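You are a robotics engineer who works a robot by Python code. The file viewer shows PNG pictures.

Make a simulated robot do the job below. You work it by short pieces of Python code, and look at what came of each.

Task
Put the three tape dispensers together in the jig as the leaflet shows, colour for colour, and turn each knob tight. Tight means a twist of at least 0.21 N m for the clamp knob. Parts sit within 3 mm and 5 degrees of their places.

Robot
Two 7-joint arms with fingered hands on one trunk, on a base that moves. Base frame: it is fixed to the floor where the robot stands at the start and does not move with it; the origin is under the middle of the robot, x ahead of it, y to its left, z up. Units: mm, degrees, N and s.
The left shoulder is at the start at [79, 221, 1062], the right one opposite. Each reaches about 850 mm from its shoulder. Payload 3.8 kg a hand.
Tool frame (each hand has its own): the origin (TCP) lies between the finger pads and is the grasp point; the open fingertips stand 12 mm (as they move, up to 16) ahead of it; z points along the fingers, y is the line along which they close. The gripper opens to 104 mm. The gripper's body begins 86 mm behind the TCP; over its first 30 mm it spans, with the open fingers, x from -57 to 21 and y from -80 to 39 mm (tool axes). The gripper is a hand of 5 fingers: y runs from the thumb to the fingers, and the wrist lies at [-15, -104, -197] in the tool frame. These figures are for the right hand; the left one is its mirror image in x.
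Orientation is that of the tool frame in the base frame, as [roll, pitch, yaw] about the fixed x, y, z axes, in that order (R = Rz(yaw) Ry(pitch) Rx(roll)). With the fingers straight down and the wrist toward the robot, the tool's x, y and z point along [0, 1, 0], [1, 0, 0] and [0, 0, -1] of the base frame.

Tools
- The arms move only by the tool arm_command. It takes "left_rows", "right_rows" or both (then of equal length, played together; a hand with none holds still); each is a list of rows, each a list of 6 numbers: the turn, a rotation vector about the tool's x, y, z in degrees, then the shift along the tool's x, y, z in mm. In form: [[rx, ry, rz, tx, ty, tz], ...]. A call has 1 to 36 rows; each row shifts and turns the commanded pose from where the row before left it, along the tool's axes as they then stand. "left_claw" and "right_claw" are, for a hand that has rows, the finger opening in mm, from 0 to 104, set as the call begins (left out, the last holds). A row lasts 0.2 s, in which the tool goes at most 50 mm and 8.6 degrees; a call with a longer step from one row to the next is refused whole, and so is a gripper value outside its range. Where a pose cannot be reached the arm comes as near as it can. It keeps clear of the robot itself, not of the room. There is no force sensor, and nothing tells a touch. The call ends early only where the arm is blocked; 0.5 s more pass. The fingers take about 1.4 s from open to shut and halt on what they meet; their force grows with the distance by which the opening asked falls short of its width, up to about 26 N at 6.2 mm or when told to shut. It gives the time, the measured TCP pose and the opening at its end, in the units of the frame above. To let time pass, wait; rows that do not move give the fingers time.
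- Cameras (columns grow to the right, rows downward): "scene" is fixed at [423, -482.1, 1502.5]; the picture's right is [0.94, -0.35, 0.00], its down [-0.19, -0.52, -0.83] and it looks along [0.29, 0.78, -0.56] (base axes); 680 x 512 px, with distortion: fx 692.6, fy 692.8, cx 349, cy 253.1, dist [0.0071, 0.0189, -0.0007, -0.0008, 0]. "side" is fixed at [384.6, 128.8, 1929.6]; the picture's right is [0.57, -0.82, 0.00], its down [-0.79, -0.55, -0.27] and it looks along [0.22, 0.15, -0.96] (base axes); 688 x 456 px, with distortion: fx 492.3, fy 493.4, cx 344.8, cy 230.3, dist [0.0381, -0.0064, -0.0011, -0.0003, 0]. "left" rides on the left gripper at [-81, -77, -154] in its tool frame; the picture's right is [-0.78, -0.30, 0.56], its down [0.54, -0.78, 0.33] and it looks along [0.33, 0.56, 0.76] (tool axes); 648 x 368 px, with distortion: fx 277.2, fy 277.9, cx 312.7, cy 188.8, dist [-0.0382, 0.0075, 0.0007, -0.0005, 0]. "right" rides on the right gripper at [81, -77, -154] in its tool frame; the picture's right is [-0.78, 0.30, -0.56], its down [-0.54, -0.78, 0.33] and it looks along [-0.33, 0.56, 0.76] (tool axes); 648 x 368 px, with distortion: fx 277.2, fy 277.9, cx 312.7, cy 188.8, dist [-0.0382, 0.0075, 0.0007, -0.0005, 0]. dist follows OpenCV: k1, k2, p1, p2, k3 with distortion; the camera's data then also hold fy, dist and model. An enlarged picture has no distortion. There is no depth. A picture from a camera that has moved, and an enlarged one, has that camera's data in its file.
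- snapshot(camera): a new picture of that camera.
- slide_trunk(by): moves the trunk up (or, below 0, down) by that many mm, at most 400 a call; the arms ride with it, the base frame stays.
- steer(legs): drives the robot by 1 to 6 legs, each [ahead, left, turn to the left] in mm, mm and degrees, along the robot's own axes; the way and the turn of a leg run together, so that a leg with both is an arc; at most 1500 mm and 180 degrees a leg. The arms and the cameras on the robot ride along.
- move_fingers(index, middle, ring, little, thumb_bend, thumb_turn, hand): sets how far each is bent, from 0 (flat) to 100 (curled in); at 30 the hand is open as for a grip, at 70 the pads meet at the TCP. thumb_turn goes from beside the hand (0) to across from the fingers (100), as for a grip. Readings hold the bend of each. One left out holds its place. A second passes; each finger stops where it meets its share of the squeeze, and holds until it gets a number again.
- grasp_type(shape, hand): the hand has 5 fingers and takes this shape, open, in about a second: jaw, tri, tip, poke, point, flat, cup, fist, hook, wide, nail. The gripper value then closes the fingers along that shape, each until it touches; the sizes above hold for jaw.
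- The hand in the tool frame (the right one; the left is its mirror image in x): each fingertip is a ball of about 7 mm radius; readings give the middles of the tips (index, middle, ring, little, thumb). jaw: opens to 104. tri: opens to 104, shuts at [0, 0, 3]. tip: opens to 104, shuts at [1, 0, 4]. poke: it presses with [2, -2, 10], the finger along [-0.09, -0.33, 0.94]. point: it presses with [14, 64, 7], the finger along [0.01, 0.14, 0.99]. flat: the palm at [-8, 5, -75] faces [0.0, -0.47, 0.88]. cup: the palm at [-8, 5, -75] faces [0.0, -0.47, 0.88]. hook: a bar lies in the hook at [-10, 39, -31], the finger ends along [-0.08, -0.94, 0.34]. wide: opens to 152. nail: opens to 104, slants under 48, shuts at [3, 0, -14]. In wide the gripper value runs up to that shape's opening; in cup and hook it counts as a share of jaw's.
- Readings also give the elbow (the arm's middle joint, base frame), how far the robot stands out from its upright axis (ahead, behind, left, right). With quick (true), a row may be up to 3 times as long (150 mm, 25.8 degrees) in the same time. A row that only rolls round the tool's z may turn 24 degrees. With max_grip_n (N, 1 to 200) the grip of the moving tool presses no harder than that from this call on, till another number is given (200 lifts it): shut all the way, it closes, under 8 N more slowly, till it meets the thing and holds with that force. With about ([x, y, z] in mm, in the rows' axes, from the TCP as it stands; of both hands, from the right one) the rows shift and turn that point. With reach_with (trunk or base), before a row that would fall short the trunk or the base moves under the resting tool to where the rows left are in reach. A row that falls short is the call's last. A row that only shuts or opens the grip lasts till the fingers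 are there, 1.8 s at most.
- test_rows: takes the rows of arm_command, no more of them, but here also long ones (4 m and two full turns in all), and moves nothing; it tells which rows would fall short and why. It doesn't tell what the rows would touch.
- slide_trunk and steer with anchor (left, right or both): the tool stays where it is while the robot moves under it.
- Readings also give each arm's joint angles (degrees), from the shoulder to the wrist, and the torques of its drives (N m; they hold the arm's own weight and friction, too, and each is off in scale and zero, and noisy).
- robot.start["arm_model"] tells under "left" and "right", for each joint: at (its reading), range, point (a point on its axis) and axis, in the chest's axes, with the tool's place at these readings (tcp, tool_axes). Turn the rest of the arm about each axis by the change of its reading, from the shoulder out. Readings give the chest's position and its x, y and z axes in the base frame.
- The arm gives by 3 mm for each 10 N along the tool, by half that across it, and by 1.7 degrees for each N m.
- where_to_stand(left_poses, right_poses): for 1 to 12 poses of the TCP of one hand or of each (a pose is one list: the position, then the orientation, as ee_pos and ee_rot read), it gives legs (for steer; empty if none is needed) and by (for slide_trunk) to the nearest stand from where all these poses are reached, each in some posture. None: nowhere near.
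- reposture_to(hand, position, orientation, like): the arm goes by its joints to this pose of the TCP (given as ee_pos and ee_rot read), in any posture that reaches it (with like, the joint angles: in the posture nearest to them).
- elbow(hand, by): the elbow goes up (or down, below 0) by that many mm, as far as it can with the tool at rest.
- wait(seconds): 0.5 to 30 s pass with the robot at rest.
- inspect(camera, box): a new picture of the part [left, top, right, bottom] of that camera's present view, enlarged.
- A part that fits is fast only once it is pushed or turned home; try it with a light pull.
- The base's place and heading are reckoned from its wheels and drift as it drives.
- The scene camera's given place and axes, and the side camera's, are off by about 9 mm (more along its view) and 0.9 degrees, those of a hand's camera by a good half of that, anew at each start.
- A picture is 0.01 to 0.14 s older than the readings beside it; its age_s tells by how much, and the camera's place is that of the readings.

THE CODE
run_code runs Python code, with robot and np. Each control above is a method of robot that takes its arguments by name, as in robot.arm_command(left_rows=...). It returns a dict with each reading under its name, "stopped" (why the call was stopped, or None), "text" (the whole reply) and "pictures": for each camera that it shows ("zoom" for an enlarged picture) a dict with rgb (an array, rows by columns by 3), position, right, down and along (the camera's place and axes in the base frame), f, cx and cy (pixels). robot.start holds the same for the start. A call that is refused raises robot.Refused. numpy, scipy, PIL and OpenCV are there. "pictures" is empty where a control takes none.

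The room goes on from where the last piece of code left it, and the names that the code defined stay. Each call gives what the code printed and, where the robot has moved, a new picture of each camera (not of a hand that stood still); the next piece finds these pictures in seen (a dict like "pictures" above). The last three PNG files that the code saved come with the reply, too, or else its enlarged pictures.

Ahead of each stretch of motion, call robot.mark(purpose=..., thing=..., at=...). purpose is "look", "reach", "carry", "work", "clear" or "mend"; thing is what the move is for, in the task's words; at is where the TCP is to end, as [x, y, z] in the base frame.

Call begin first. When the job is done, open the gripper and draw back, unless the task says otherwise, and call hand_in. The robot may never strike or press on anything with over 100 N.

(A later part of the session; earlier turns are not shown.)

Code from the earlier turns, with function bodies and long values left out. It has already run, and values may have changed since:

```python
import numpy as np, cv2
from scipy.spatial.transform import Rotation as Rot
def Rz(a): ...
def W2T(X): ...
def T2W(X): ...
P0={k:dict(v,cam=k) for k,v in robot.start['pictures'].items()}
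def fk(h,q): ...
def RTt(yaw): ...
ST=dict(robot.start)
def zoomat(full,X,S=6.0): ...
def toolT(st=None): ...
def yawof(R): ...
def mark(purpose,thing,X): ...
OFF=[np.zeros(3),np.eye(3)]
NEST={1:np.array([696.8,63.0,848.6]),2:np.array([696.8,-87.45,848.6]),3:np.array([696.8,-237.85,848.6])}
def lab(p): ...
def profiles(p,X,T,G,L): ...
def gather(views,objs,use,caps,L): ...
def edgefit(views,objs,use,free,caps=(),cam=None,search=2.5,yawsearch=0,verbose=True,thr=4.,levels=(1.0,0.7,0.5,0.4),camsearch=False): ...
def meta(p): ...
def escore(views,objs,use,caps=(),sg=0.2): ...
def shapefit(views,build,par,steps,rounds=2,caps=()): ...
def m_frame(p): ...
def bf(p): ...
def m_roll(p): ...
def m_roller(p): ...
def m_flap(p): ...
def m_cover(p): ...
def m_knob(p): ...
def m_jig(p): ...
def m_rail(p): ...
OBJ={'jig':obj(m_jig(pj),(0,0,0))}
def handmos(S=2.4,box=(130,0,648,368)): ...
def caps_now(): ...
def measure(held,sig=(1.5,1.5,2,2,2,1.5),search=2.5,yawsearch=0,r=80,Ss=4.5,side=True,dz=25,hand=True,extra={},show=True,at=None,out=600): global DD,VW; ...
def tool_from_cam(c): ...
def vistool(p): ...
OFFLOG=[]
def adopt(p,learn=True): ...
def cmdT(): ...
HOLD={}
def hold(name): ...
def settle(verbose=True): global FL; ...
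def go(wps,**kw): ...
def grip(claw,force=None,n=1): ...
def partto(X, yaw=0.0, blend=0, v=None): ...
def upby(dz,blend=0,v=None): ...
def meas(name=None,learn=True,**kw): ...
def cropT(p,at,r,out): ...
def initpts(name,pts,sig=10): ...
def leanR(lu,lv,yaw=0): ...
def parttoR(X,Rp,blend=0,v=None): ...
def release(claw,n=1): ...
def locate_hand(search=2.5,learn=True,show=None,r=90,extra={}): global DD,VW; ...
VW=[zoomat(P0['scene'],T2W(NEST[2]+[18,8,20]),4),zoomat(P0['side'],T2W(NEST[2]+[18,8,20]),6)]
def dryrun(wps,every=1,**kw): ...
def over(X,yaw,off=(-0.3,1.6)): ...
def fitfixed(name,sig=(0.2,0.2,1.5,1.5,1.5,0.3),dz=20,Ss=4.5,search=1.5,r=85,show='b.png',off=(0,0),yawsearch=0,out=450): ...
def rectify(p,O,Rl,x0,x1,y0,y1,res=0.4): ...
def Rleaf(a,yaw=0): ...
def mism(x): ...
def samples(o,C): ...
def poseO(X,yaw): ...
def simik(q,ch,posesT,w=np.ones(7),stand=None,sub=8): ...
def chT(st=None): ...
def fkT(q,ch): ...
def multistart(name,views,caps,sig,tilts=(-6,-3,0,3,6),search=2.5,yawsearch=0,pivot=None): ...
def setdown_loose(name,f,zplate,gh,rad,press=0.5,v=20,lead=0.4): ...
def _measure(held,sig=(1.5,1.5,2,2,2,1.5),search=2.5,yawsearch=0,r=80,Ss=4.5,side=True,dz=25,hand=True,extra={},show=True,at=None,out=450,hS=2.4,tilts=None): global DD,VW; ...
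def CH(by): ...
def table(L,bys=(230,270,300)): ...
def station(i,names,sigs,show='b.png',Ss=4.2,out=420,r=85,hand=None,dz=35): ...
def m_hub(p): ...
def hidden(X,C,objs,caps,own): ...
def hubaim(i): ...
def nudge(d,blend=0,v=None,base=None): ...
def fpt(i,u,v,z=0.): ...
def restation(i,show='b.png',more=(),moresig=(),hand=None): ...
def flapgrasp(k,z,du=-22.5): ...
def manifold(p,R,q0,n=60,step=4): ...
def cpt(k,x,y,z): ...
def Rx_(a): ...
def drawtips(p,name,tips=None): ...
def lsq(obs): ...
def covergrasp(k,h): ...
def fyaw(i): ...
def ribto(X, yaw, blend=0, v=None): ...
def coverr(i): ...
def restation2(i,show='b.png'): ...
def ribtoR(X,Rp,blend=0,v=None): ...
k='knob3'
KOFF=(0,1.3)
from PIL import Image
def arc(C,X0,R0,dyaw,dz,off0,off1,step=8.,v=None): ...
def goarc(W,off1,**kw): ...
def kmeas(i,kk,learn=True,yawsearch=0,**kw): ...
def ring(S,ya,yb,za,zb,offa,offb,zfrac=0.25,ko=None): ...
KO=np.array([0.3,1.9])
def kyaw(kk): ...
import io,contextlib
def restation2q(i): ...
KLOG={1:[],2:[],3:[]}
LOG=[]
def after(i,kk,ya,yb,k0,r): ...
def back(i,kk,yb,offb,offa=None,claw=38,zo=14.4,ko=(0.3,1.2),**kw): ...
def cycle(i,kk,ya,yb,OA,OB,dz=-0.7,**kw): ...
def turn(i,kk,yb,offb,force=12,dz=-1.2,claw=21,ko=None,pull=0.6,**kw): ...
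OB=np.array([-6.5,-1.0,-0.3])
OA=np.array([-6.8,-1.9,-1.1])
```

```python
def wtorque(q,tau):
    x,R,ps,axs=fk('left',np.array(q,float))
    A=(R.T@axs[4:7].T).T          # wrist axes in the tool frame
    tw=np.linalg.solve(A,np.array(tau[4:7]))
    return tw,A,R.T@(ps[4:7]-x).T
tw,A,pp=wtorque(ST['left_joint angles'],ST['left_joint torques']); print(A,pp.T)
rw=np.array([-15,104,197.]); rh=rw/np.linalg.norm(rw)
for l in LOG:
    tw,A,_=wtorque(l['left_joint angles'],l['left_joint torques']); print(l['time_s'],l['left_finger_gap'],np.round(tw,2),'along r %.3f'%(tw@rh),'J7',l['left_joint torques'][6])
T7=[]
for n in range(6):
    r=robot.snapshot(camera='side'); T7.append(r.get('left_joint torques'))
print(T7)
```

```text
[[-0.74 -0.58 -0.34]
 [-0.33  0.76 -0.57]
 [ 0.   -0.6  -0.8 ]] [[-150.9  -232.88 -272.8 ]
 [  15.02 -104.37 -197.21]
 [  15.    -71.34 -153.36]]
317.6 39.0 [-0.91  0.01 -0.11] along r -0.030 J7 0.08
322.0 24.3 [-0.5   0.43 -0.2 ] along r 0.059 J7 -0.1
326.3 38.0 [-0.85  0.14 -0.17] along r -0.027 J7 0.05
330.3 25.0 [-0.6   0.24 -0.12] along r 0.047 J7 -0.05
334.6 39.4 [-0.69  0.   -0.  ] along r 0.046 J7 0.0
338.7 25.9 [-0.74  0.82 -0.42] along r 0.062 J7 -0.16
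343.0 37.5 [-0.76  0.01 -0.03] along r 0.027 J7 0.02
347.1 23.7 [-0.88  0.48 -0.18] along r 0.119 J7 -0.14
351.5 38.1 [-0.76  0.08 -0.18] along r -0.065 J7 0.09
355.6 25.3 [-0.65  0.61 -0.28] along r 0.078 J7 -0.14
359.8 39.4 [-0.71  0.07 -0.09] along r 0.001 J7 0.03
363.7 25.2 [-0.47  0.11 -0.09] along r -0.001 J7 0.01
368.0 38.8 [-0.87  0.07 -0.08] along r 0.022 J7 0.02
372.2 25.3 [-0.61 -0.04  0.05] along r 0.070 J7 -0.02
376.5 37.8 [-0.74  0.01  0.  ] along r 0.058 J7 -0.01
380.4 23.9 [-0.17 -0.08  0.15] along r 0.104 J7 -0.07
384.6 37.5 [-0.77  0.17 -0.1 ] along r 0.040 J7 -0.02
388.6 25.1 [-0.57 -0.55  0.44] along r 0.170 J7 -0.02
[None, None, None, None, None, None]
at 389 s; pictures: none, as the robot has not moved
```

```python
def twist(l=None):
    l=l or ST; tw,A,_=wtorque(l['left_joint angles'],l['left_joint torques']); return (tw@rh-0.01)/0.88
OM=np.array([-6.3,-1.0,-0.5])
back(3,k,-42,OM,offa=np.array([-6.1,-0.6,-0.3]),zo=13.8)
print('twist',twist())
X,R=toolT(); e=R.T@(OBJ[k]['t']-X)
if np.hypot(e[0]-0.3,e[1]-1.7)<2.3:
    turn(3,k,yawof(R)-25,OFF[0].copy(),force=20,dz=-0.3,claw=19,pull=0.3,wmax=5)
    print('twist',twist(), 'yaw lag',OFFLOG[-1][3])
```

```text
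rows 11 t 392.1 meas-cmd [-3.98 -1.04 -1.24] [ 0.15 -0.1  -0.24] gap 39.6 q [77.6, 11.4, -114.2, 69.4, 46.9, -38.6, 68.3] elbow [509.8, 284.9, 1281.8]
   expected tool [ 695.51 -235.75  923.53] yaw -42.00 | camera data - exp [-1.33  0.81 -0.22] reading - exp [ 2.21 -0.69 -0.74]
   torques [15.84, -0.73, 6.98, -0.39, -0.37, 0.3, 0.04] elbowT [ 573.  126. 1281.]
frame [ 696.66 -236.26  850.77] yaw -2.49 cover [ 695.79 -235.75  906.65]
fit: inliers 836 of 1008 rms 0.18; left/knob3 120 of 123; scene/knob3 119 of 120
   knob3 t [ 696.76 -236.05  909.33] yaw 49.77 lean [0.63 0.22] moved [-0.21  0.63  2.07  0.1   0.21 -0.4 ] sd [0.6  0.47 0.93 0.2  0.15 0.25]
   cam [-0.01 -0.01  0.02 -0.03 -0.06 -0.01] sd [0.06 0.06 0.04 0.21 0.22 0.2 ]
vision tool [ 694.95 -235.95  923.48] yaw -42.25 tilt [ 0.25 -0.03] off [-6.78 -1.36 -0.55] [-0.13 -0.09 -0.18]
knob-stud [ 0.1   0.21 -9.97] z 909.33 in tool [ 1.11  1.35 14.16]
knob turned 2.1
twist 0.005296172720781622
rows 8 t 394.8 meas-cmd [-3.49 -1.1  -1.34] [ 0.14 -0.25  0.16] gap 24.2 q [78.8, 12.7, -116.3, 64.1, 78.7, -23.4, 19.4] elbow [505.4, 288.4, 1287.7]
   expected tool [ 695.61 -235.14  923.18] yaw -67.25 | camera data - exp [ 1.99  1.83 -1.45] reading - exp [ 3.23 -0.69 -0.79]
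   torques [18.11, -1.39, 7.54, -0.94, -0.26, 1.15, 0.01] elbowT [ 570.  131. 1287.]
frame [ 696.74 -236.17  850.77] yaw -2.62 cover [ 696.47 -235.29  905.87]
fit: inliers 823 of 1086 rms 0.19; left/knob3 53 of 76; scene/knob3 66 of 73; side/knob3 21 of 26
   knob3 t [ 696.86 -236.17  909.37] yaw 27.81 lean [0.1  0.02] moved [-0.02  0.09  3.04  0.12 -0.    0.04] sd [0.76 0.63 1.82 0.21 0.21 0.25]
   cam [-0.01 -0.    0.02 -0.06  0.02  0.11] sd [0.06 0.06 0.08 0.21 0.27 0.22]
vision tool [ 696.72 -234.41  923.12] yaw -66.78 tilt [0.07 0.  ] off [-5.93 -0.34 -0.61] [-0.1  -0.16  0.29]
knob-stud [ 0.12 -0.   -9.93] z 909.37 in tool [-0.58  1.67 13.74]
turned: hand -24.5 knob -22.0 tips [[-8.5, 19.1, 2.9], [9.2, 16.4, 3.0]] [-1.6, -19.7, 3.1]
twist 0.030806310416414448 yaw lag [-0.1  -0.16  0.29]
at 395 s; pictures: scene, left, side, a.png
```

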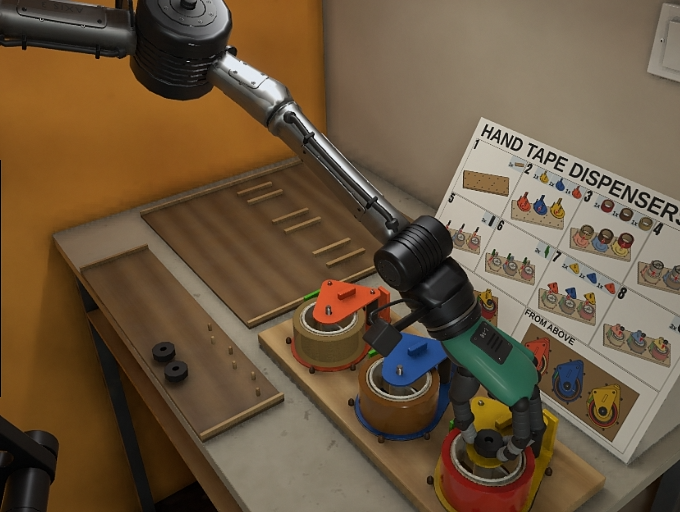

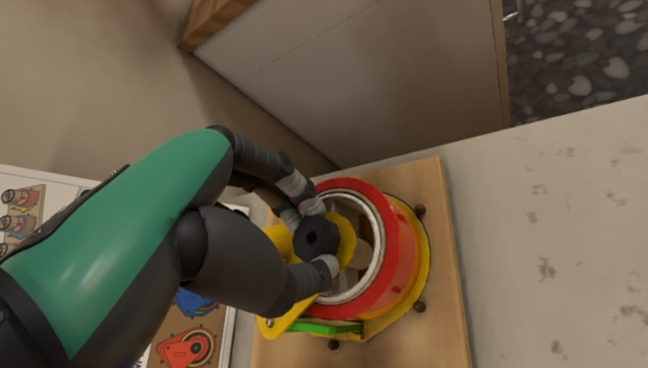

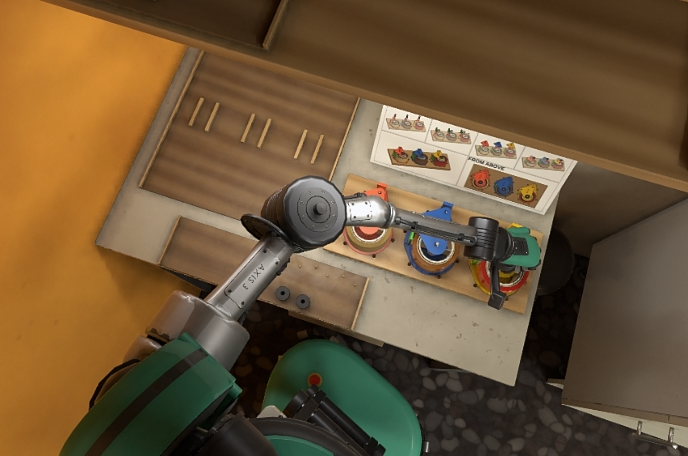

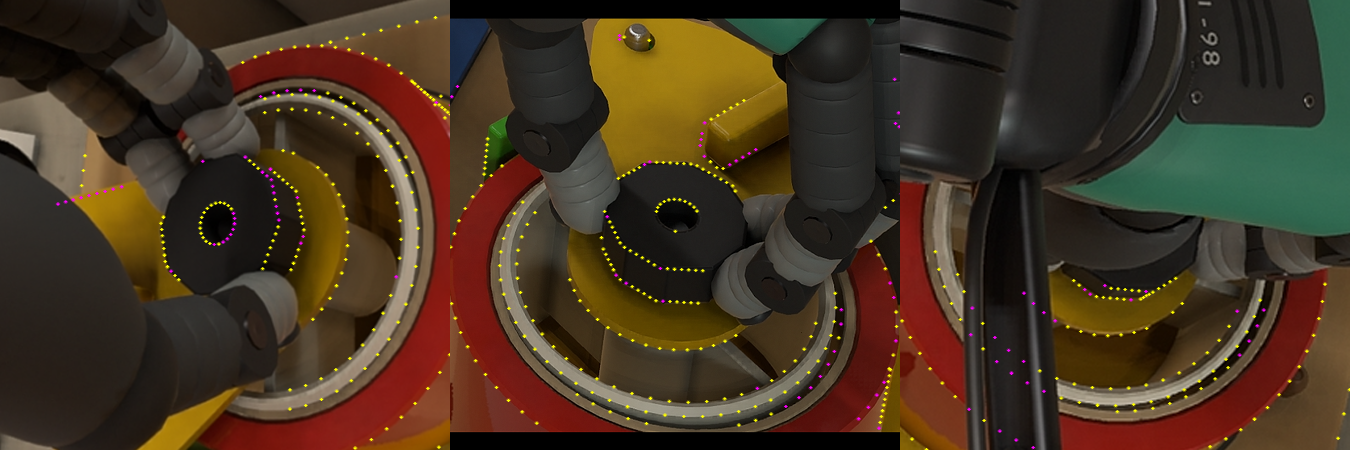

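```python
def twc(l=None):
    l=l or ST; tw,A,_=wtorque(l['left_joint angles'],l['left_joint torques']); return np.linalg.solve(A.T,rh)/0.88
print(twc(), twc(LOG[-3]))
def more(i,kk,dy,offb,dz=0.,pull=0.,wmax=4,**kw):
    X,R=cmdT(); ya=yawof(R); S=fpt(i,0,0,919.3); S[:2]+=pull*(NEST[i][:2]-S[:2]); k0=kyaw(kk); y0=yawof(toolT()[1])
    W=ring(S,ya,ya+dy,X[2],X[2]+dz,OFF[0].copy(),offb)
    r=goarc(W,offb,wmax=wmax,acc=20,**kw); after(i,kk,ya,ya+dy,k0,r); print('twist %.2f'%twist(),twc(),'yaw lag',OFFLOG[-1][3])
OFF[1]=Rot.from_rotvec(np.radians([-0.1,-0.05,-0.15])).as_matrix()
more(3,k,-23,np.array([-5.9,-0.4,-0.5]))
```

```text
[ 0.37  0.13 -1.45] [ 0.17 -0.15 -1.22]
rows 8 t 396.9 meas-cmd [-2.86 -1.32 -0.83] [-0.04 -0.24  0.06] gap 22.4 q [68.8, 11.4, -98.0, 50.3, 106.9, -36.2, -42.4] elbow [492.5, 279.4, 1251.0]
   expected tool [ 696.45 -234.26  923.12] yaw -90.22 | camera data - exp [ 1.85  1.7  -0.06] reading - exp [ 2.66 -1.75 -0.33]
   torques [16.47, -2.82, 7.27, 2.04, 0.67, 0.45, -0.13] elbowT [ 555.  126. 1250.]
frame [ 696.66 -236.32  850.79] yaw -2.54 cover [ 696.62 -235.38  905.61]
fit: inliers 998 of 1185 rms 0.19; left/knob3 63 of 74; scene/knob3 51 of 57; side/knob3 38 of 49
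   knob3 t [ 696.58 -236.19  909.76] yaw 8.57 lean [-0.04  0.21] moved [-0.22 -0.04  3.76 -0.08  0.13  0.39] sd [0.72 0.58 1.65 0.19 0.2  0.24]
   cam [-0.02  0.01 -0.    0.02  0.05  0.03] sd [0.07 0.06 0.07 0.22 0.27 0.21]
vision tool [ 697.39 -234.32  923.55] yaw -89.98 tilt [ 0.03 -0.18] off [-4.98 -0.19 -0.07] [-0.27 -0.13  0.09]
knob-stud [-0.08  0.13 -9.54] z 909.76 in tool [-0.82  1.83 13.8 ]
turned: hand -22.8 knob -19.2 tips [[-9.0, 19.6, 4.8], [9.1, 17.1, 4.1]] [0.2, -19.0, 3.2]
twist 0.35 [ 0.31 -0.07 -1.37] yaw lag [-0.27 -0.13  0.09]
at 397 s; pictures: scene, left, side, a.png
```

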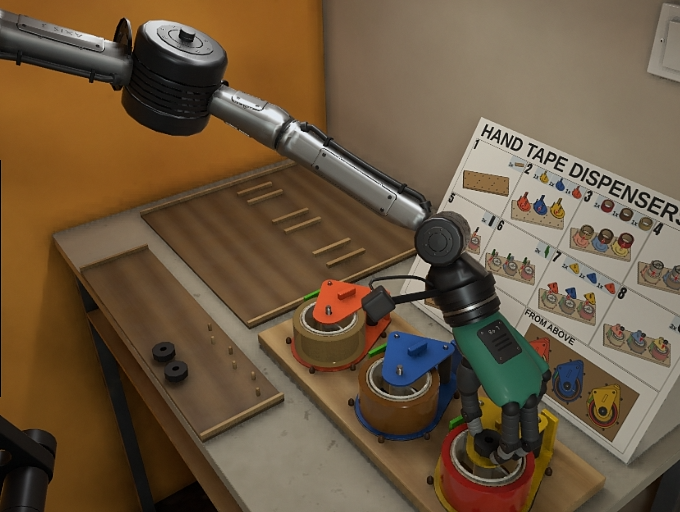

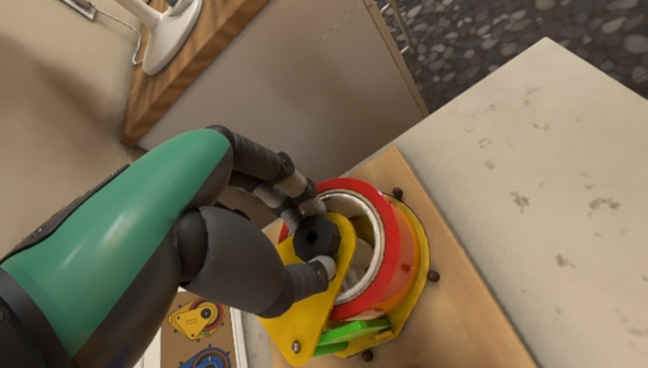

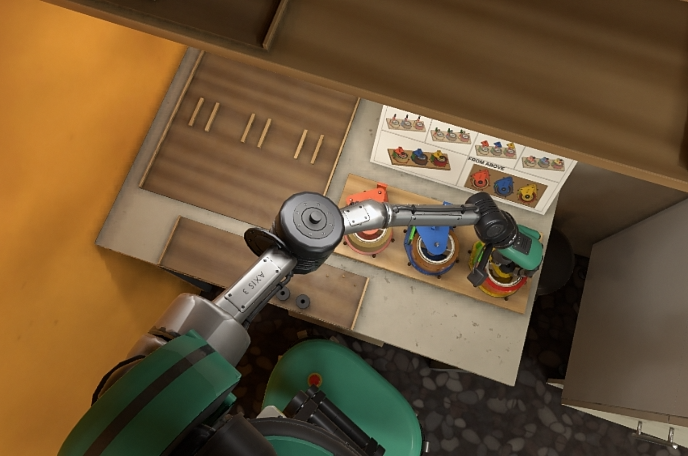

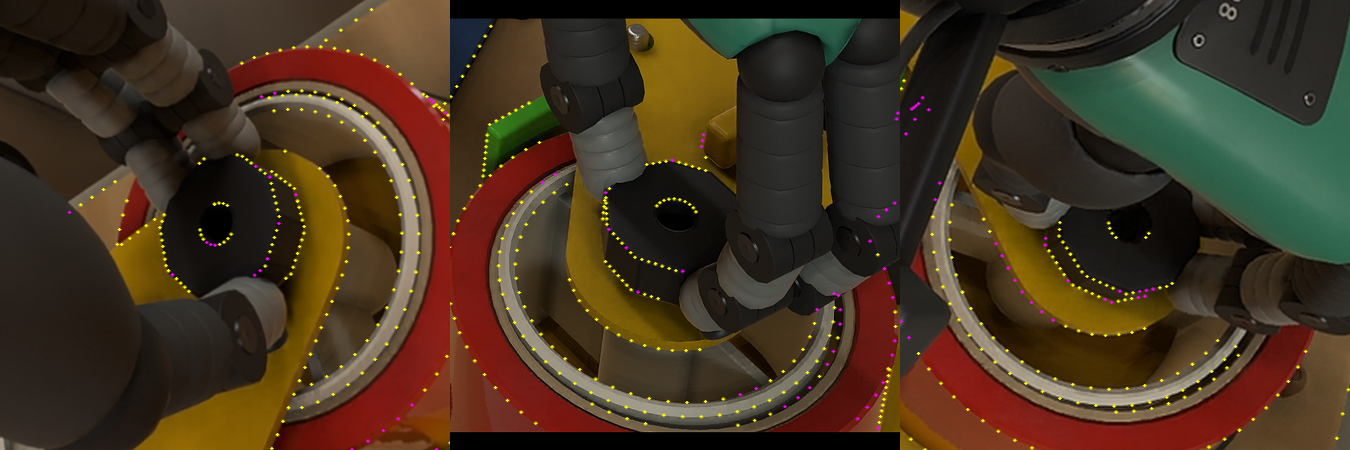

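```python
import copy
def kyawscan(kk,views=None):
    views=views or VW; caps=caps_now(); o0=(OBJ[kk]['t'].copy(),OBJ[kk]['R'].copy()); y0=kyaw(kk); res=[]
    for d in range(-15,21,6):
        OBJ[kk]['t']=o0[0].copy(); OBJ[kk]['R']=Rz(y0+d)
        b=io.StringIO()
        with contextlib.redirect_stdout(b): edgefit(views,OBJ,list(OBJ),{kk:(0.3,0.3,30,0.3,0.3,0.4)},caps,cam=None,search=0)
        print(d,'->%.1f'%kyaw(kk),b.getvalue().split('\n')[0][:120])
    OBJ[kk]['t'],OBJ[kk]['R']=o0
kyawscan(k)
ims=[zoomat(P0['scene'],T2W(OBJ[k]['t']+[0,0,12]),12)['rgb'],zoomat(P0['side'],T2W(OBJ[k]['t']+[0,0,12]),12)['rgb']]
h=max(i.shape[0] for i in ims)
im=np.hstack([np.pad(i,((0,h-i.shape[0]),(0,0),(0,0))) for i in ims]); Image.fromarray((255*(im/255.)**0.6).astype(np.uint8)).save('a.png')
```

```text
-15 ->-19.9 fit: inliers 1032 of 1200 rms 0.18; left/knob3 66 of 70; scene/knob3 63 of 63; side/knob3 47 of 51
-9 ->11.0 fit: inliers 1017 of 1206 rms 0.18; left/knob3 66 of 78; scene/knob3 53 of 60; side/knob3 42 of 52
-3 ->15.3 fit: inliers 1031 of 1200 rms 0.18; left/knob3 65 of 69; scene/knob3 64 of 64; side/knob3 46 of 51
3 ->15.2 fit: inliers 1033 of 1201 rms 0.18; left/knob3 65 of 69; scene/knob3 65 of 65; side/knob3 47 of 51
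9 ->15.3 fit: inliers 1034 of 1202 rms 0.18; left/knob3 65 of 69; scene/knob3 65 of 65; side/knob3 48 of 52
15 ->15.4 fit: inliers 1034 of 1202 rms 0.18; left/knob3 65 of 69; scene/knob3 65 of 65; side/knob3 48 of 52
at 397 s; pictures: a.png
```

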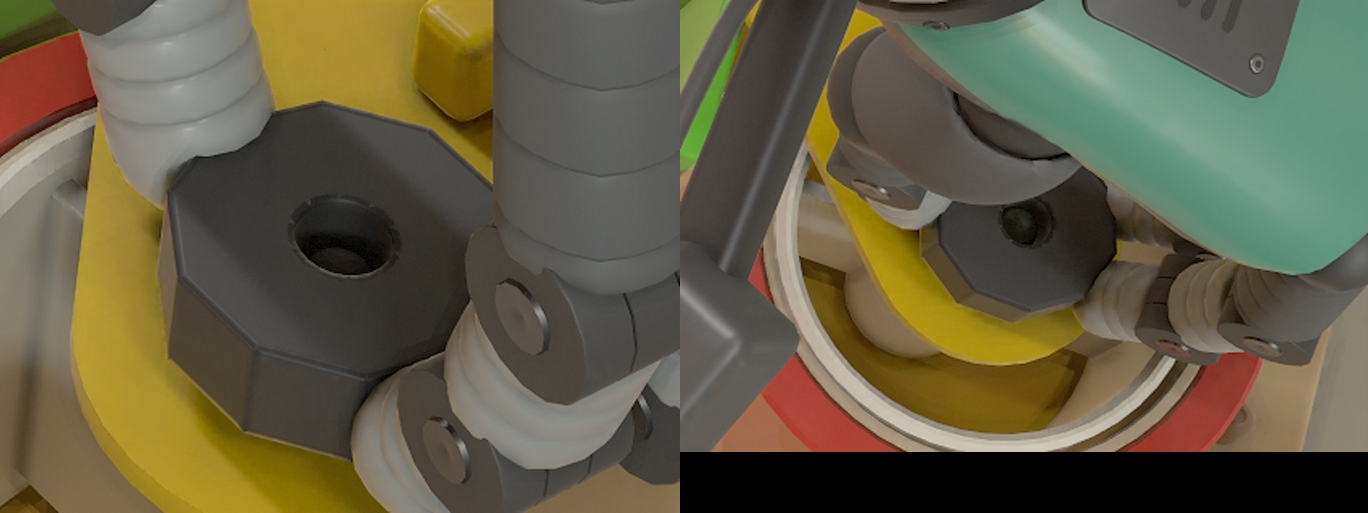

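```python
def kyawfit(kk,near=None):
    caps=caps_now(); o0=(OBJ[kk]['t'].copy(),OBJ[kk]['R'].copy()); y0=kyaw(kk); res=[]
    for d in (-12,0,12):
        OBJ[kk]['t']=o0[0].copy(); OBJ[kk]['R']=Rz(y0+d); b=io.StringIO()
        with contextlib.redirect_stdout(b): edgefit(VW,OBJ,list(OBJ),{kk:(0.3,0.3,30,0.3,0.3,0.4)},caps,cam=None,search=0)
        import re
        m=re.findall(kk+r' (\d+) of (\d+)',b.getvalue().split('\n')[0]); sc=sum(int(a) for a,_ in m)/max(1,sum(int(a) for _,a in m))
        res.append((sc,kyaw(kk),OBJ[kk]['t'].copy()))
    sc,y,t=max(res,key=lambda a:a[0]); near=y0+9 if near is None else near
    y=near+(y-near+18)%36-18; OBJ[kk]['t']=t; OBJ[kk]['R']=Rz(y); print('   knob yaw %.1f score %.2f'%(y,sc),[round(a[1],1) for a in res]); return y
def after(i,kk,ya,yb,k0,r):
    OBJ[kk]['R']=Rz(k0+yb-ya); restation2q(i); kmeas(i,kk,yawsearch=12); kyawfit(kk,near=k0+yb-ya+10)
    X,R=toolT(); print('turned: hand %.1f knob %.1f'%(yawof(R)-ya,(kyaw(kk)-k0-(yb-ya)+180)%360-180+yb-ya),'tips',r['left_fingertips'][:2],r['left_fingertips'][4])
    KLOG[i].append(('turn',yawof(R),kyaw(kk),OBJ[kk]['t'][2],OFF[0].copy(),r['left_joint torques']))
OBJ[k]['R']=Rz(15.3)
OFF[1]=Rot.from_rotvec(np.radians([-0.15,-0.05,-0.15])).as_matrix()
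OFF[0]=np.array([-5.2,-0.2,-0.3])
more(3,k,-16,np.array([-5.6,-0.4,-0.3]),claw=18,grip=26)
```

```text
rows 6 t 398.5 meas-cmd [-3.93 -1.11 -1.03] [ 0.05 -0.15  0.16] gap 22.2 q [66.0, 3.4, -88.8, 33.0, 113.6, -51.2, -70.9] elbow [489.1, 239.9, 1237.9]
   expected tool [ 696.9  -234.41  923.32] yaw -106.22 | camera data - exp [ 2.83  0.95 -0.45] reading - exp [ 1.4  -1.15 -0.73]
   torques [16.48, -3.63, 5.03, 2.93, 0.93, -0.46, -0.1] elbowT [ 540.   89. 1237.]
frame [ 696.6  -236.22  850.79] yaw -2.61 cover [ 696.53 -235.39  905.78]
fit: inliers 1032 of 1233 rms 0.17; left/knob3 58 of 65; scene/knob3 41 of 41; side/knob3 49 of 52
   knob3 t [ 696.75 -236.2   909.49] yaw 2.06 lean [-0.13  0.44] moved [-0.44 -0.11  2.76  0.15  0.02 -0.26] sd [0.71 0.6  1.2  0.17 0.18 0.22]
   cam [-0.01  0.02  0.01  0.06  0.03  0.03] sd [0.07 0.06 0.05 0.21 0.26 0.18]
vision tool [ 698.19 -234.66  923.16] yaw -105.88 tilt [-0.01  0.06] off [-4.3  -0.27 -0.45] [-0.1  -0.03  0.19]
knob-stud [ 0.15  0.02 -9.81] z 909.49 in tool [-0.96  1.89 13.67]
   knob yaw 3.2 score 0.94 [np.float64(3.2), np.float64(3.2), np.float64(3.2)]
turned: hand -15.7 knob -12.1 tips [[-9.0, 19.6, 4.8], [9.8, 16.8, 2.9]] [-1.0, -18.8, 3.3]
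twist 0.33 [ 0.17 -0.15 -1.22] yaw lag [-0.1  -0.03  0.19]
at 399 s; pictures: scene, left, side, a.png
```

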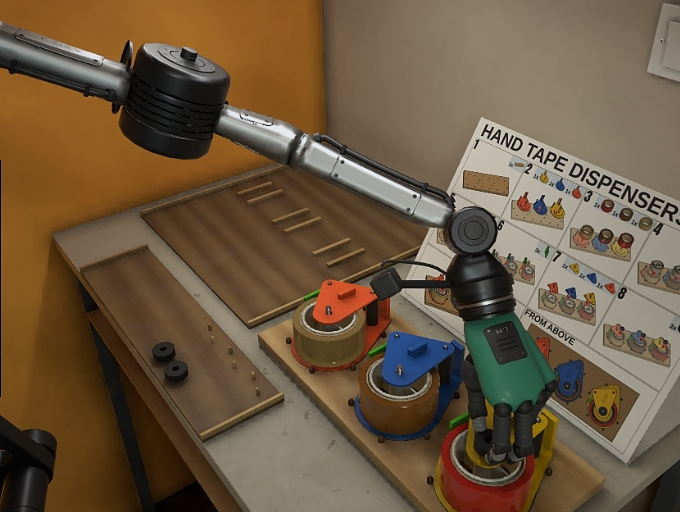

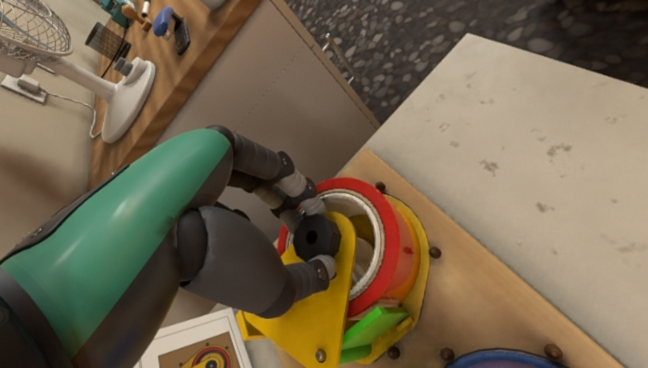

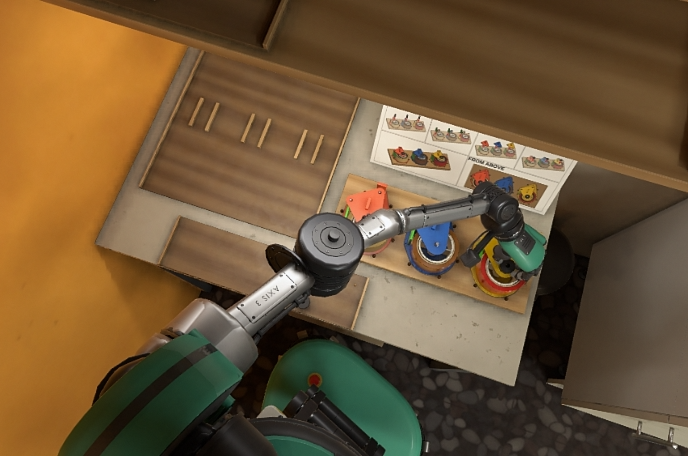

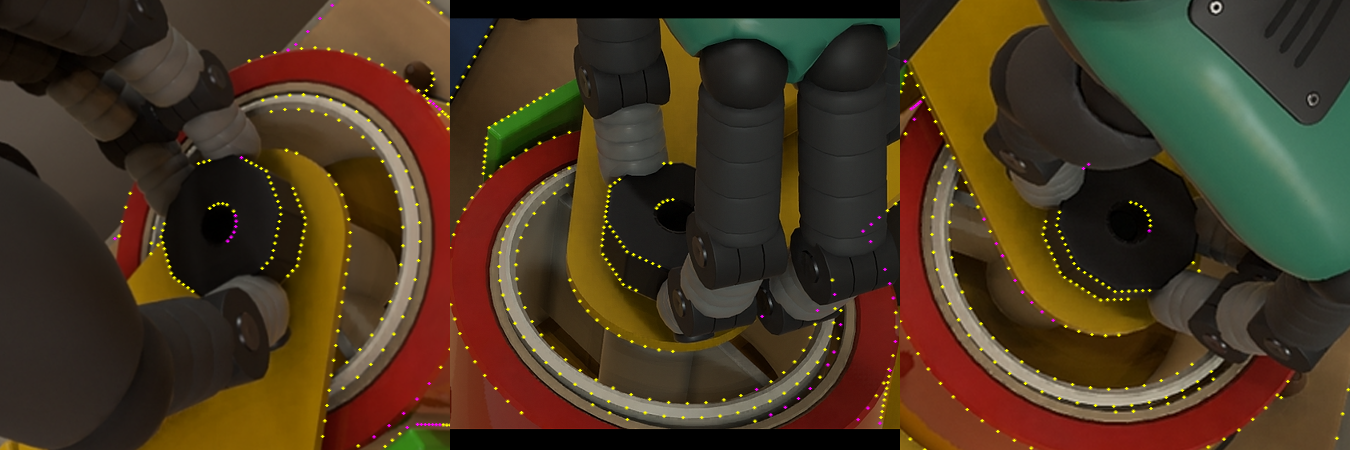

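```python
OFF[1]=Rot.from_rotvec(np.radians([-0.1,0,-0.1])).as_matrix()
OFF[0]=np.array([-4.3,-0.3,-0.4])
back(3,k,-68,np.array([-6.2,-0.6,-0.5]),offa=np.array([-5.6,-0.4,-0.4]),zo=13.8)
kyawfit(k); print('twist',twist())
X,R=toolT(); e=R.T@(OBJ[k]['t']-X)
if np.hypot(e[0]-0.3,e[1]-1.7)<2.3:
    turn(3,k,-106,np.array([-5.6,-0.5,-0.3]),force=26,dz=-0.3,claw=18,pull=0.,wmax=5)
    print('twist',twist(), 'yaw lag',OFFLOG[-1][3])
```

```text
rows 8 t 401.4 meas-cmd [-4.87 -1.05 -0.63] [-0.02  0.06 -0.41] gap 39.2 q [78.4, 12.7, -115.8, 63.5, 81.4, -23.3, 15.4] elbow [504.7, 291.4, 1285.6]
   expected tool [ 695.87 -235.22  923.31] yaw -68.00 | camera data - exp [-0.71  0.06 -0.47] reading - exp [ 1.14 -0.81 -0.13]
   torques [16.95, 0.51, 6.67, -0.52, -0.21, 0.54, 0.09] elbowT [ 570.  134. 1285.]
frame [ 696.64 -236.22  850.78] yaw -2.52 cover [ 696.57 -235.21  905.65]
fit: inliers 949 of 1134 rms 0.17; left/knob3 114 of 123; scene/knob3 104 of 108; side/knob3 31 of 32
   knob3 t [ 696.95 -236.14  909.15] yaw 3.39 lean [-0.3   0.24] moved [-0.24 -0.3   0.16  0.31  0.09 -0.36] sd [0.55 0.47 0.88 0.14 0.13 0.15]
   cam [-0.02 -0.    0.02 -0.02  0.04 -0.03] sd [0.07 0.06 0.08 0.21 0.26 0.2 ]
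vision tool [ 695.2  -235.63  923.53] yaw -68.17 tilt [-0.12  0.02] off [-6.72 -1.18 -0.28] [-0.11  0.12 -0.27]
knob-stud [  0.31   0.09 -10.15] z 909.15 in tool [ 1.46  1.14 14.37]
knob turned 0.2
   knob yaw 3.8 score 0.97 [np.float64(3.2), np.float64(3.3), np.float64(3.8)]
twist -0.160434768761721
rows 11 t 404.7 meas-cmd [-5.08 -0.99 -0.85] [-0.01 -0.08  0.62] gap 23.2 q [66.2, 5.0, -89.2, 36.4, 112.5, -50.1, -68.2] elbow [488.3, 248.8, 1238.3]
   expected tool [ 696.87 -234.32  923.23] yaw -106.00 | camera data - exp [0.07 1.01 0.62] reading - exp [ 0.36 -0.62 -0.55]
   torques [15.06, -1.01, 3.86, 2.06, 0.23, -0.51, -0.19] elbowT [ 542.   98. 1237.]
frame [ 696.53 -236.21  850.78] yaw -2.62 cover [ 696.44 -235.22  905.75]
fit: inliers 984 of 1208 rms 0.18; left/knob3 41 of 53; scene/knob3 34 of 39; side/knob3 35 of 47
   knob3 t [ 696.47 -235.99  909.67] yaw -36.56 lean [0.08 0.13] moved [-0.12  0.08 -2.51 -0.06  0.23  0.52] sd [0.77 0.65 1.97 0.23 0.22 0.29]
   cam [-0.    0.03  0.    0.1  -0.02 -0.06] sd [0.07 0.06 0.05 0.24 0.26 0.2 ]
vision tool [ 696.65 -234.28  923.15] yaw -105.17 tilt [0.14 0.04] off [-5.82 -0.52 -0.38] [-0.04 -0.01  0.57]
knob-stud [-0.06  0.23 -9.63] z 909.67 in tool [ 0.24  1.72 13.47]
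   knob yaw -10.8 score 0.99 [np.float64(-47.0), np.float64(-46.8), np.float64(-10.6)]
turned: hand -37.0 knob -14.6 tips [[-7.8, 17.8, 4.2], [8.7, 16.7, 3.1]] [-4.6, -17.9, 1.9]
twist 0.3357077133749242 yaw lag [-0.04 -0.01  0.57]
at 405 s; pictures: scene, side, a.png
```

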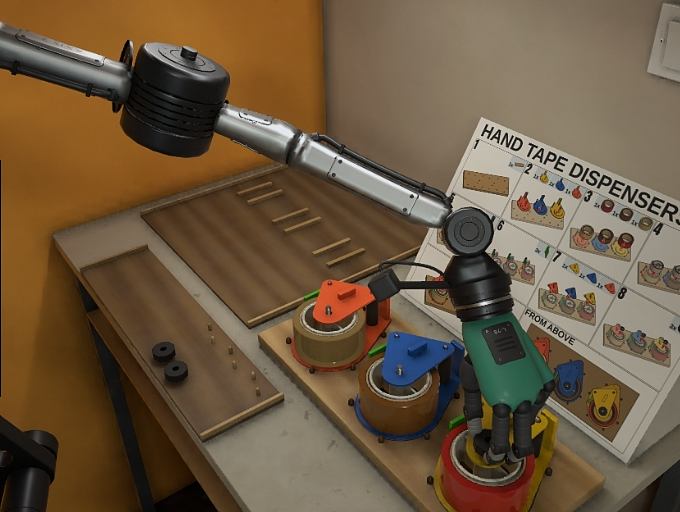

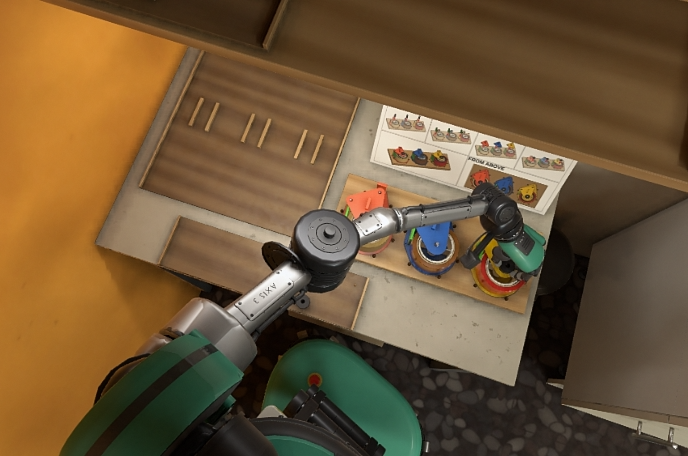

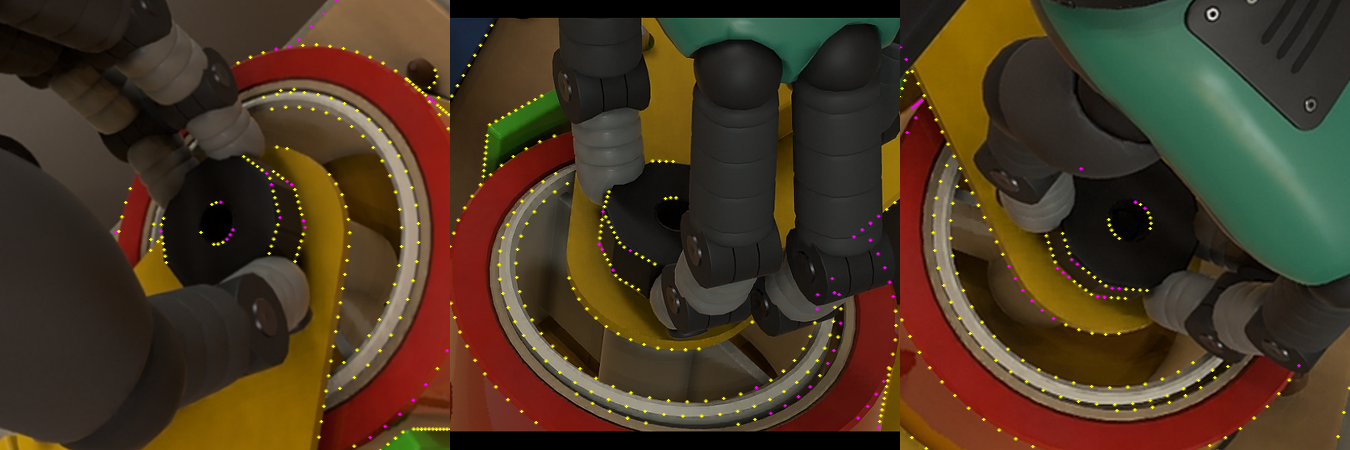

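```python
KLOG[3].append('tight')
OFF[1]=Rot.from_rotvec(np.radians([0,0,-0.15])).as_matrix()
k='knob2'; K=OBJ[k]['t']
OFF[0]=np.array([-5.8,-1.0,0.3])
w=[upby(26,12,30),(np.array([610,-60,950.]),-70,50,None),(np.array([520,120,905.]),-48,25,None),(over([K[0],K[1],872],-45,KOFF),-45,0,30)]
dryrun(w); dryrun(w+[(over([K[0],K[1],851.5],-45,KOFF),-45)])
for o in simik(ST['left_joint angles'],chT(),[(a[0],RTt(a[1]) if np.ndim(a[1])==0 else a[1]) for a in w]+[(over([K[0],K[1],851.5],-45,KOFF),RTt(-45))]): print(np.round(o[0]),np.round(o[1]),np.round(o[2:],1))
```

```text
every row is in reach
every row is in reach
[ 69.   8. -90.  43. 112. -51. -64.] [ 553.  112. 1251.] [   0.2   29.1 1242.7  112.2]
[  71.   54. -106.  112.   47.  -33.   30.] [ 547.  338. 1287.] [   0.3   31.6 1251.7  338.3]
[  45.   85. -104.  133.   -7.  -33.   75.] [ 435.  459. 1313.] [   0.2   11.3 1283.3  458.9]
[  39.   85. -107.  129.  -24.  -33.   91.] [ 430.  461. 1309.] [   0.2   11.8 1308.9  460.9]
[  37.   81. -107.  125.  -27.  -33.   94.] [ 437.  454. 1295.] [   0.2   17.1 1294.7  457.4]
at 405 s; pictures: scene, side
```

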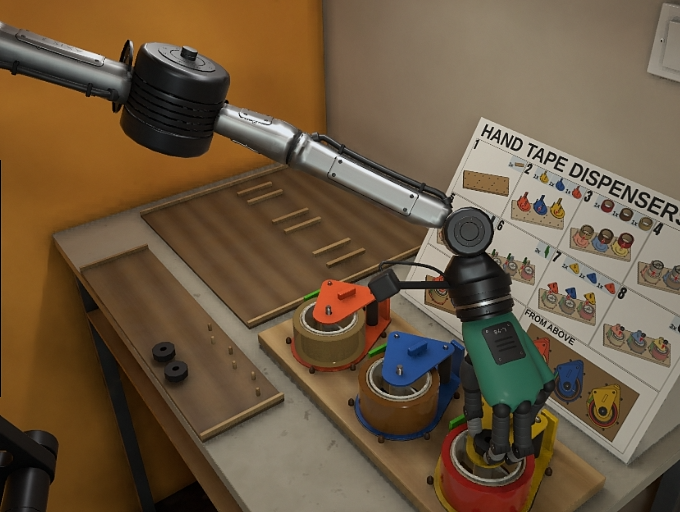

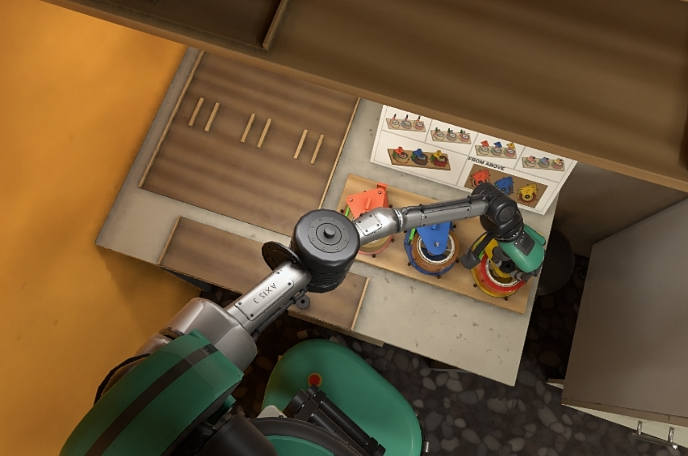

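```python
def rayT(p,uv):
    d=np.array(p['along'])+np.array(p['right'])*(uv[0]-p['cx'])/p['f']+np.array(p['down'])*(uv[1]-p['cy'])/p['f']
    o=W2T(np.array(p['position'])); return o,W2T(np.array(p['position'])+d)-o
for uv in [(190,48),(360,98),(580,162),(686,194)]:
    o,d=rayT(P0['side'],uv); print(np.round(o),[np.round(o+d*(z-o[2])/d[2]) for z in (1500,1400,1300,1200)])
for uv in [(100,0),(340,0),(500,0),(679,0)]:
    o,d=rayT(P0['scene'],uv); print(np.round(o),[np.round(o+d*(u-o[0])/d[0]) for u in (600,700,800,900,1000)])
S2=fpt(2,0,0,919.3); S1=fpt(1,0,0,919.3)
q=np.array([37,81,-107,125,-27,-33,94.])
for S_ in (S2,S1):
  for q in (np.array([37,81,-107,125,-27,-33,94.]),np.array([-38.9, 24.9, -14.7, 124.7, -6.4, -45.6, 25.4])):
    print('--')
    for o in simik(q,chT(),[(over([S_[0],S_[1],925],y,KO),RTt(y)) for y in (-5,-45,-90,-120,-140,-5,-140)]): print(np.round(o[0]),np.round(o[1]),np.round(o[2:],1))
```

```text
[ 405.   15. 1930.] [array([ 650.,  261., 1500.]), array([ 707.,  318., 1400.]), array([ 764.,  375., 1300.]), array([ 821.,  432., 1200.])]
[ 405.   15. 1930.] [array([ 650.,   80., 1500.]), array([ 707.,   96., 1400.]), array([ 764.,  111., 1300.]), array([ 821.,  126., 1200.])]
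[ 405.   15. 1930.] [array([ 651., -137., 1500.]), array([ 708., -172., 1400.]), array([ 766., -207., 1300.]), array([ 823., -243., 1200.])]
[ 405.   15. 1930.] [array([ 651., -236., 1500.]), array([ 708., -294., 1400.]), array([ 765., -353., 1300.]), array([ 822., -411., 1200.])]
[ 269. -582. 1502.] [array([ 600.,  469., 1245.]), array([ 700.,  786., 1168.]), array([ 800., 1104., 1090.]), array([ 900., 1422., 1012.]), array([1000., 1740.,  934.])]
[ 269. -582. 1502.] [array([ 600., -126., 1363.]), array([ 700.,   12., 1321.]), array([ 800.,  150., 1279.]), array([ 900.,  288., 1237.]), array([1000.,  426., 1195.])]
[ 269. -582. 1502.] [array([ 600., -290., 1396.]), array([ 700., -202., 1364.]), array([ 800., -114., 1331.]), array([ 900.,  -25., 1299.]), array([1000.,   63., 1267.])]
[ 269. -582. 1502.] [array([ 600., -402., 1418.]), array([ 700., -347., 1392.]), array([ 800., -293., 1367.]), array([ 900., -238., 1341.]), array([1000., -184., 1316.])]
--
[ 57.  34. -88.  95.  22. -74.  92.] [ 548.  250. 1215.] [   0.2   18.6 1215.1  451.3]
[ 63.  43. -95.  96.  36. -42.  54.] [ 554.  292. 1250.] [   0.2   42.7 1216.6  291.7]
[ 69.  41. -99.  80. 104. -33. -43.] [ 565.  276. 1267.] [   0.4   40.1 1252.1  292.9]
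[ 66.  31. -91.  61. 117. -58. -84.] [ 566.  229. 1248.] [   0.2   46.5 1248.1  274. ]
[  67.   21.  -90.   45.  119.  -74. -104.] [ 565.  178. 1246.] [   0.2   40.9 1245.8  225. ]
[ 59.  34. -91.  95.  23. -73.  93.] [ 552.  248. 1223.] [   0.1   37.5 1222.6  289.4]
[  68.   21.  -92.   45.  121.  -74. -105.] [ 566.  178. 1248.] [   0.2   35.9 1224.1  289.6]
--
[  8.  -4. -19.  95. -23. -73.  36.] [ 347.  151. 1074.] [   0.2   18.8 1064.1  362.1]
[ 11.  11. -19.  96.  16. -65.  -2.] [ 389.  216. 1080.] [   0.1   19.6 1072.1  215.7]
[ 25.  18. -24.  80.  54. -72. -52.] [ 457.  226. 1113.] [   0.1   34.6 1080.8  232.9]
[ 37.  16. -29.  61.  65. -85. -83.] [ 499.  192. 1146.] [   0.1   29.9 1115.3  224.9]
[  47.   11.  -34.   45.   67.  -93. -103.] [ 521.  154. 1177.] [   0.1   21.6 1148.9  188.3]
[  9.  -3. -19.  95. -22. -74.  37.] [ 350.  154. 1074.] [   0.1   19.7 1072.4  234. ]
[  47.   11.  -35.   45.   68.  -93. -103.] [ 522.  155. 1178.] [   0.1   20.5 1072.4  234.7]
--
[ 56.  61. -92. 112.  20. -63.  92.] [ 514.  375. 1261.] [   0.2   18.6 1261.   452.5]
[  65.   68. -101.  108.   38.  -29.   46.] [ 505.  400. 1293.] [   0.3   31.6 1262.8  400. ]
[  70.   63. -104.   91.  118.  -34.  -64.] [ 524.  378. 1296.] [   0.3   32.2 1295.2  399.8]
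[ 68.  54. -98.  76. 126. -58. -95.] [ 545.  339. 1280.] [   0.1   38.3 1280.4  375.8]
[  69.   46.  -98.   66.  125.  -72. -111.] [ 559.  303. 1274.] [   0.1   38.3 1274.   335.2]
[ 58.  61. -95. 112.  20. -63.  94.] [ 517.  374. 1265.] [   0.1   29.7 1265.4  397.9]
[  71.   46. -101.   66.  126.  -71. -112.] [ 560.  302. 1278.] [   0.1   27.5 1267.1  398. ]
--
[ -6.  15.  -8. 112.  -5. -72.  31.] [ 322.  270. 1072.] [   0.1   19.3 1072.5  365.1]
[ -4.  33.  -9. 108.  36. -60.  -6.] [ 367.  345. 1110.] [   0.1   31.6 1073.7  345.4]
[ 12.  40. -17.  91.  73. -70. -60.] [ 433.  345. 1140.] [   0.1   36.7 1112.4  357.7]
[ 26.  37. -26.  76.  80. -87. -88.] [ 477.  310. 1152.] [   0.1   28.  1140.4  343.4]
[  34.   34.  -32.   66.   79.  -97. -106.] [ 502.  281. 1164.] [   0.1   17.7 1152.9  306.9]
[ -6.  16.  -9. 112.  -4. -72.  33.] [ 325.  275. 1074.] [   0.1   18.6 1074.2  359.1]
[  35.   34.  -33.   66.   80.  -97. -106.] [ 503.  282. 1165.] [   0.1   18.1 1075.5  360.8]
at 405 s; pictures: none, as the robot has not moved
```

```python
mark('reach','clamp knob',over([K[0],K[1],851.5],-45,KOFF))
HOLD.clear()
go(w,claw=44,grip=12,pre=1)
meas(k,r=50,dz=12,Ss=6)
X,R=toolT(); print(X, R.T@(OBJ[k]['t']-X))
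```

```text
rows 15 t 408.9 meas-cmd [-5.45  1.87 -0.71] [-0.01 -0.22 -0.66] gap 44.6 q [39.1, 85.3, -107.2, 128.7, -25.2, -32.0, 91.2] elbow [275.0, 566.9, 1310.4]
   elbowT [ 427.  463. 1309.]
   expected tool [499.27 150.73 872.  ] yaw -45.00 | camera data - exp [-0.89  3.63 -1.21] reading - exp [ 1.15  2.66 -1.01]
fit: inliers 747 of 960 rms 0.18; left/knob2 101 of 102; scene/knob2 93 of 100; side/knob2 18 of 36
   knob2 t [500.03 150.07 836.16] yaw -6.79 lean [ 1.54 -0.05] moved [ 0.1   1.53  0.04 -0.16  0.26 -0.18] sd [0.57 0.5  0.97 0.17 0.21 0.18]
   cam [-0.01  0.01 -0.01 -0.01  0.12  0.04] sd [0.04 0.03 0.03 0.16 0.24 0.22]
vision tool [497.58 154.83 871.64] yaw -45.34 tilt [ 0.13 -0.24] off [-8.58  2.46 -0.06] [-0.19 -0.19 -0.49]
[497.58 154.83 871.64] [-1.55  4.95 35.5 ]
at 409 s; pictures: scene, left, side, a.png
```

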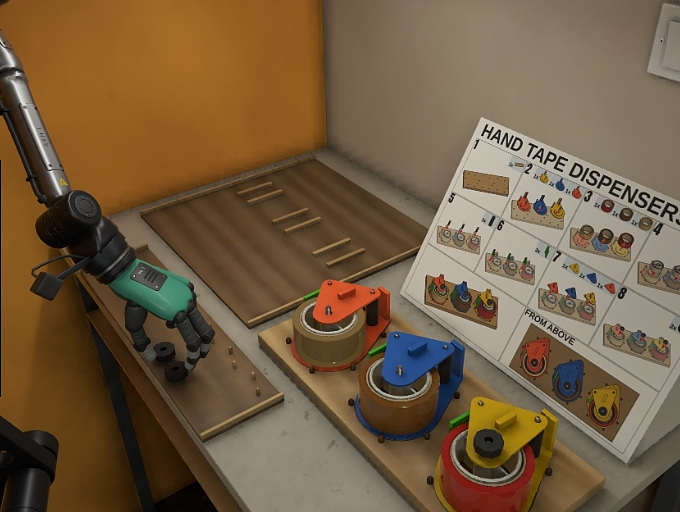

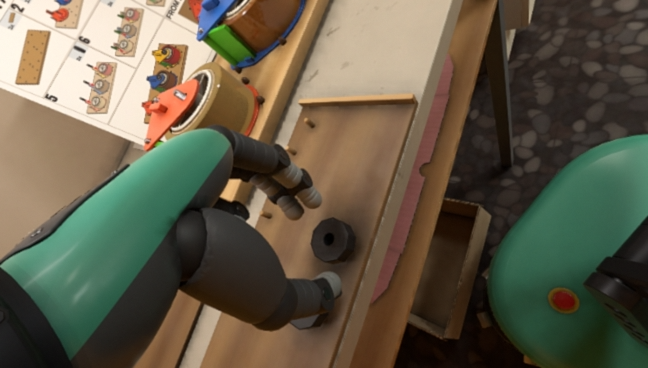

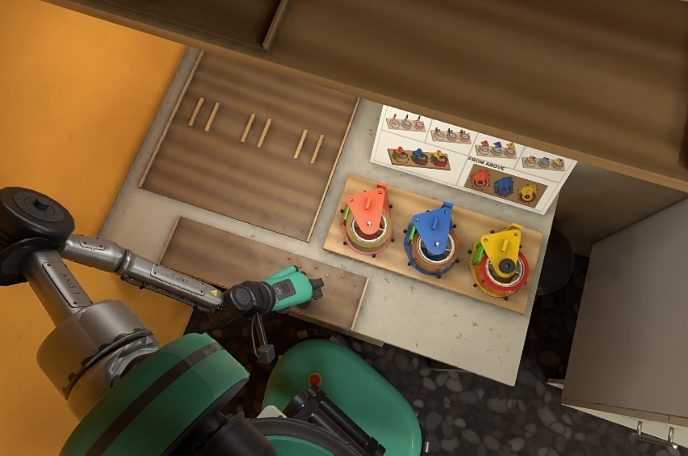

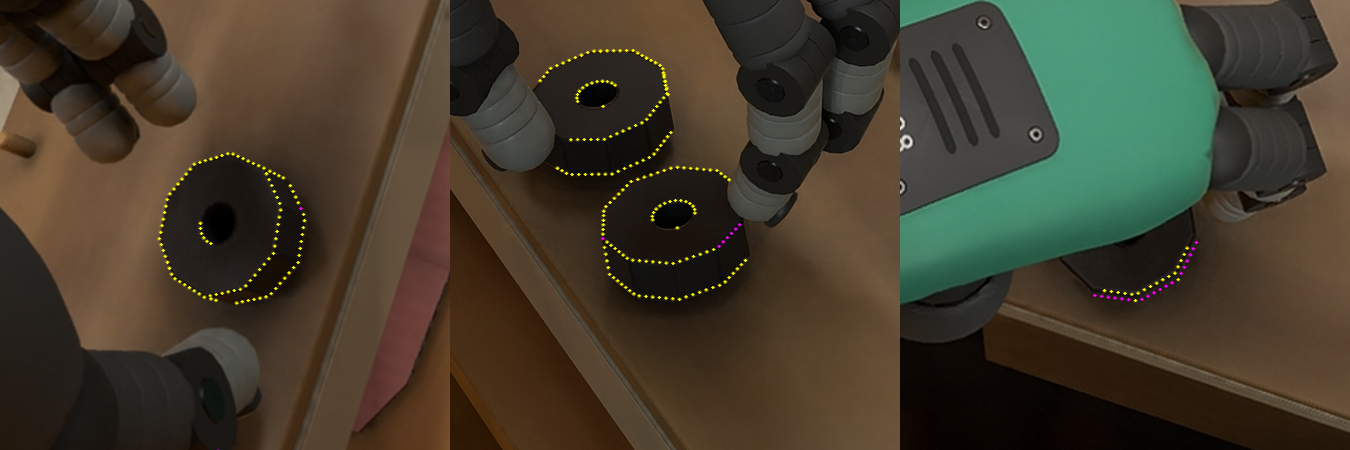

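```python
def simcyc(q,S_,ya,yb,n):
    for c in range(n):
        ys=list(np.arange(ya,yb-0.1,-8.4)); out=simik(q,chT(),[(over([S_[0],S_[1],925],y,KO),RTt(y)) for y in ys+ys[::-1]]); Q=np.array([o[0] for o in out]); q=Q[-1]
        if c in(0,n//2,n-1): print(c,'q6 max %.0f'%Q[:,5].max(),'max step',np.round(np.abs(np.diff(Q,axis=0)).max(0)),'q2 min %.0f'%Q[:,1].min(),'q',np.round(q),'elbow z %.0f'%max(o[1][2] for o in out),'err %.1f'%max(o[2] for o in out),'margin %.0f'%min(o[3] for o in out[1:]))
    return q
q=simcyc(np.array(ST['left_joint angles']),S2,-8,-148,8); q=simcyc(q,S1,-8,-148,8)
```

```text
0 q6 max -24 max step [ 4.  5.  5.  7. 19.  7. 24.] q2 min 20 q [ 60.  35. -92.  95.  24. -71.  91.] elbow z 1287 err 0.5 margin 37
4 q6 max -14 max step [ 8.  5. 12.  7. 31.  9. 39.] q2 min 20 q [  69.   34. -104.   95.   29.  -68.   98.] elbow z 1333 err 2.9 margin 12
7 q6 max -11 max step [ 9.  5. 14.  7. 36. 10. 40.] q2 min 20 q [  70.   34. -104.   95.   29.  -68.   98.] elbow z 1338 err 2.7 margin 3
0 q6 max 63 max step [19. 12. 13. 11. 33. 16. 27.] q2 min 36 q [  94.   52. -137.  112.   24.  -53.  112.] elbow z 1450 err 273.7 margin 0
4 q6 max 63 max step [ 6.  3.  3.  6. 16.  8. 11.] q2 min 36 q [  94.   52. -137.  112.   24.  -53.  112.] elbow z 1405 err 141.3 margin 0
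7 q6 max 63 max step [ 6.  3.  3.  6. 16.  8. 11.] q2 min 36 q [  94.   52. -137.  112.   24.  -53.  112.] elbow z 1405 err 141.3 margin 0
at 409 s; pictures: none, as the robot has not moved
```

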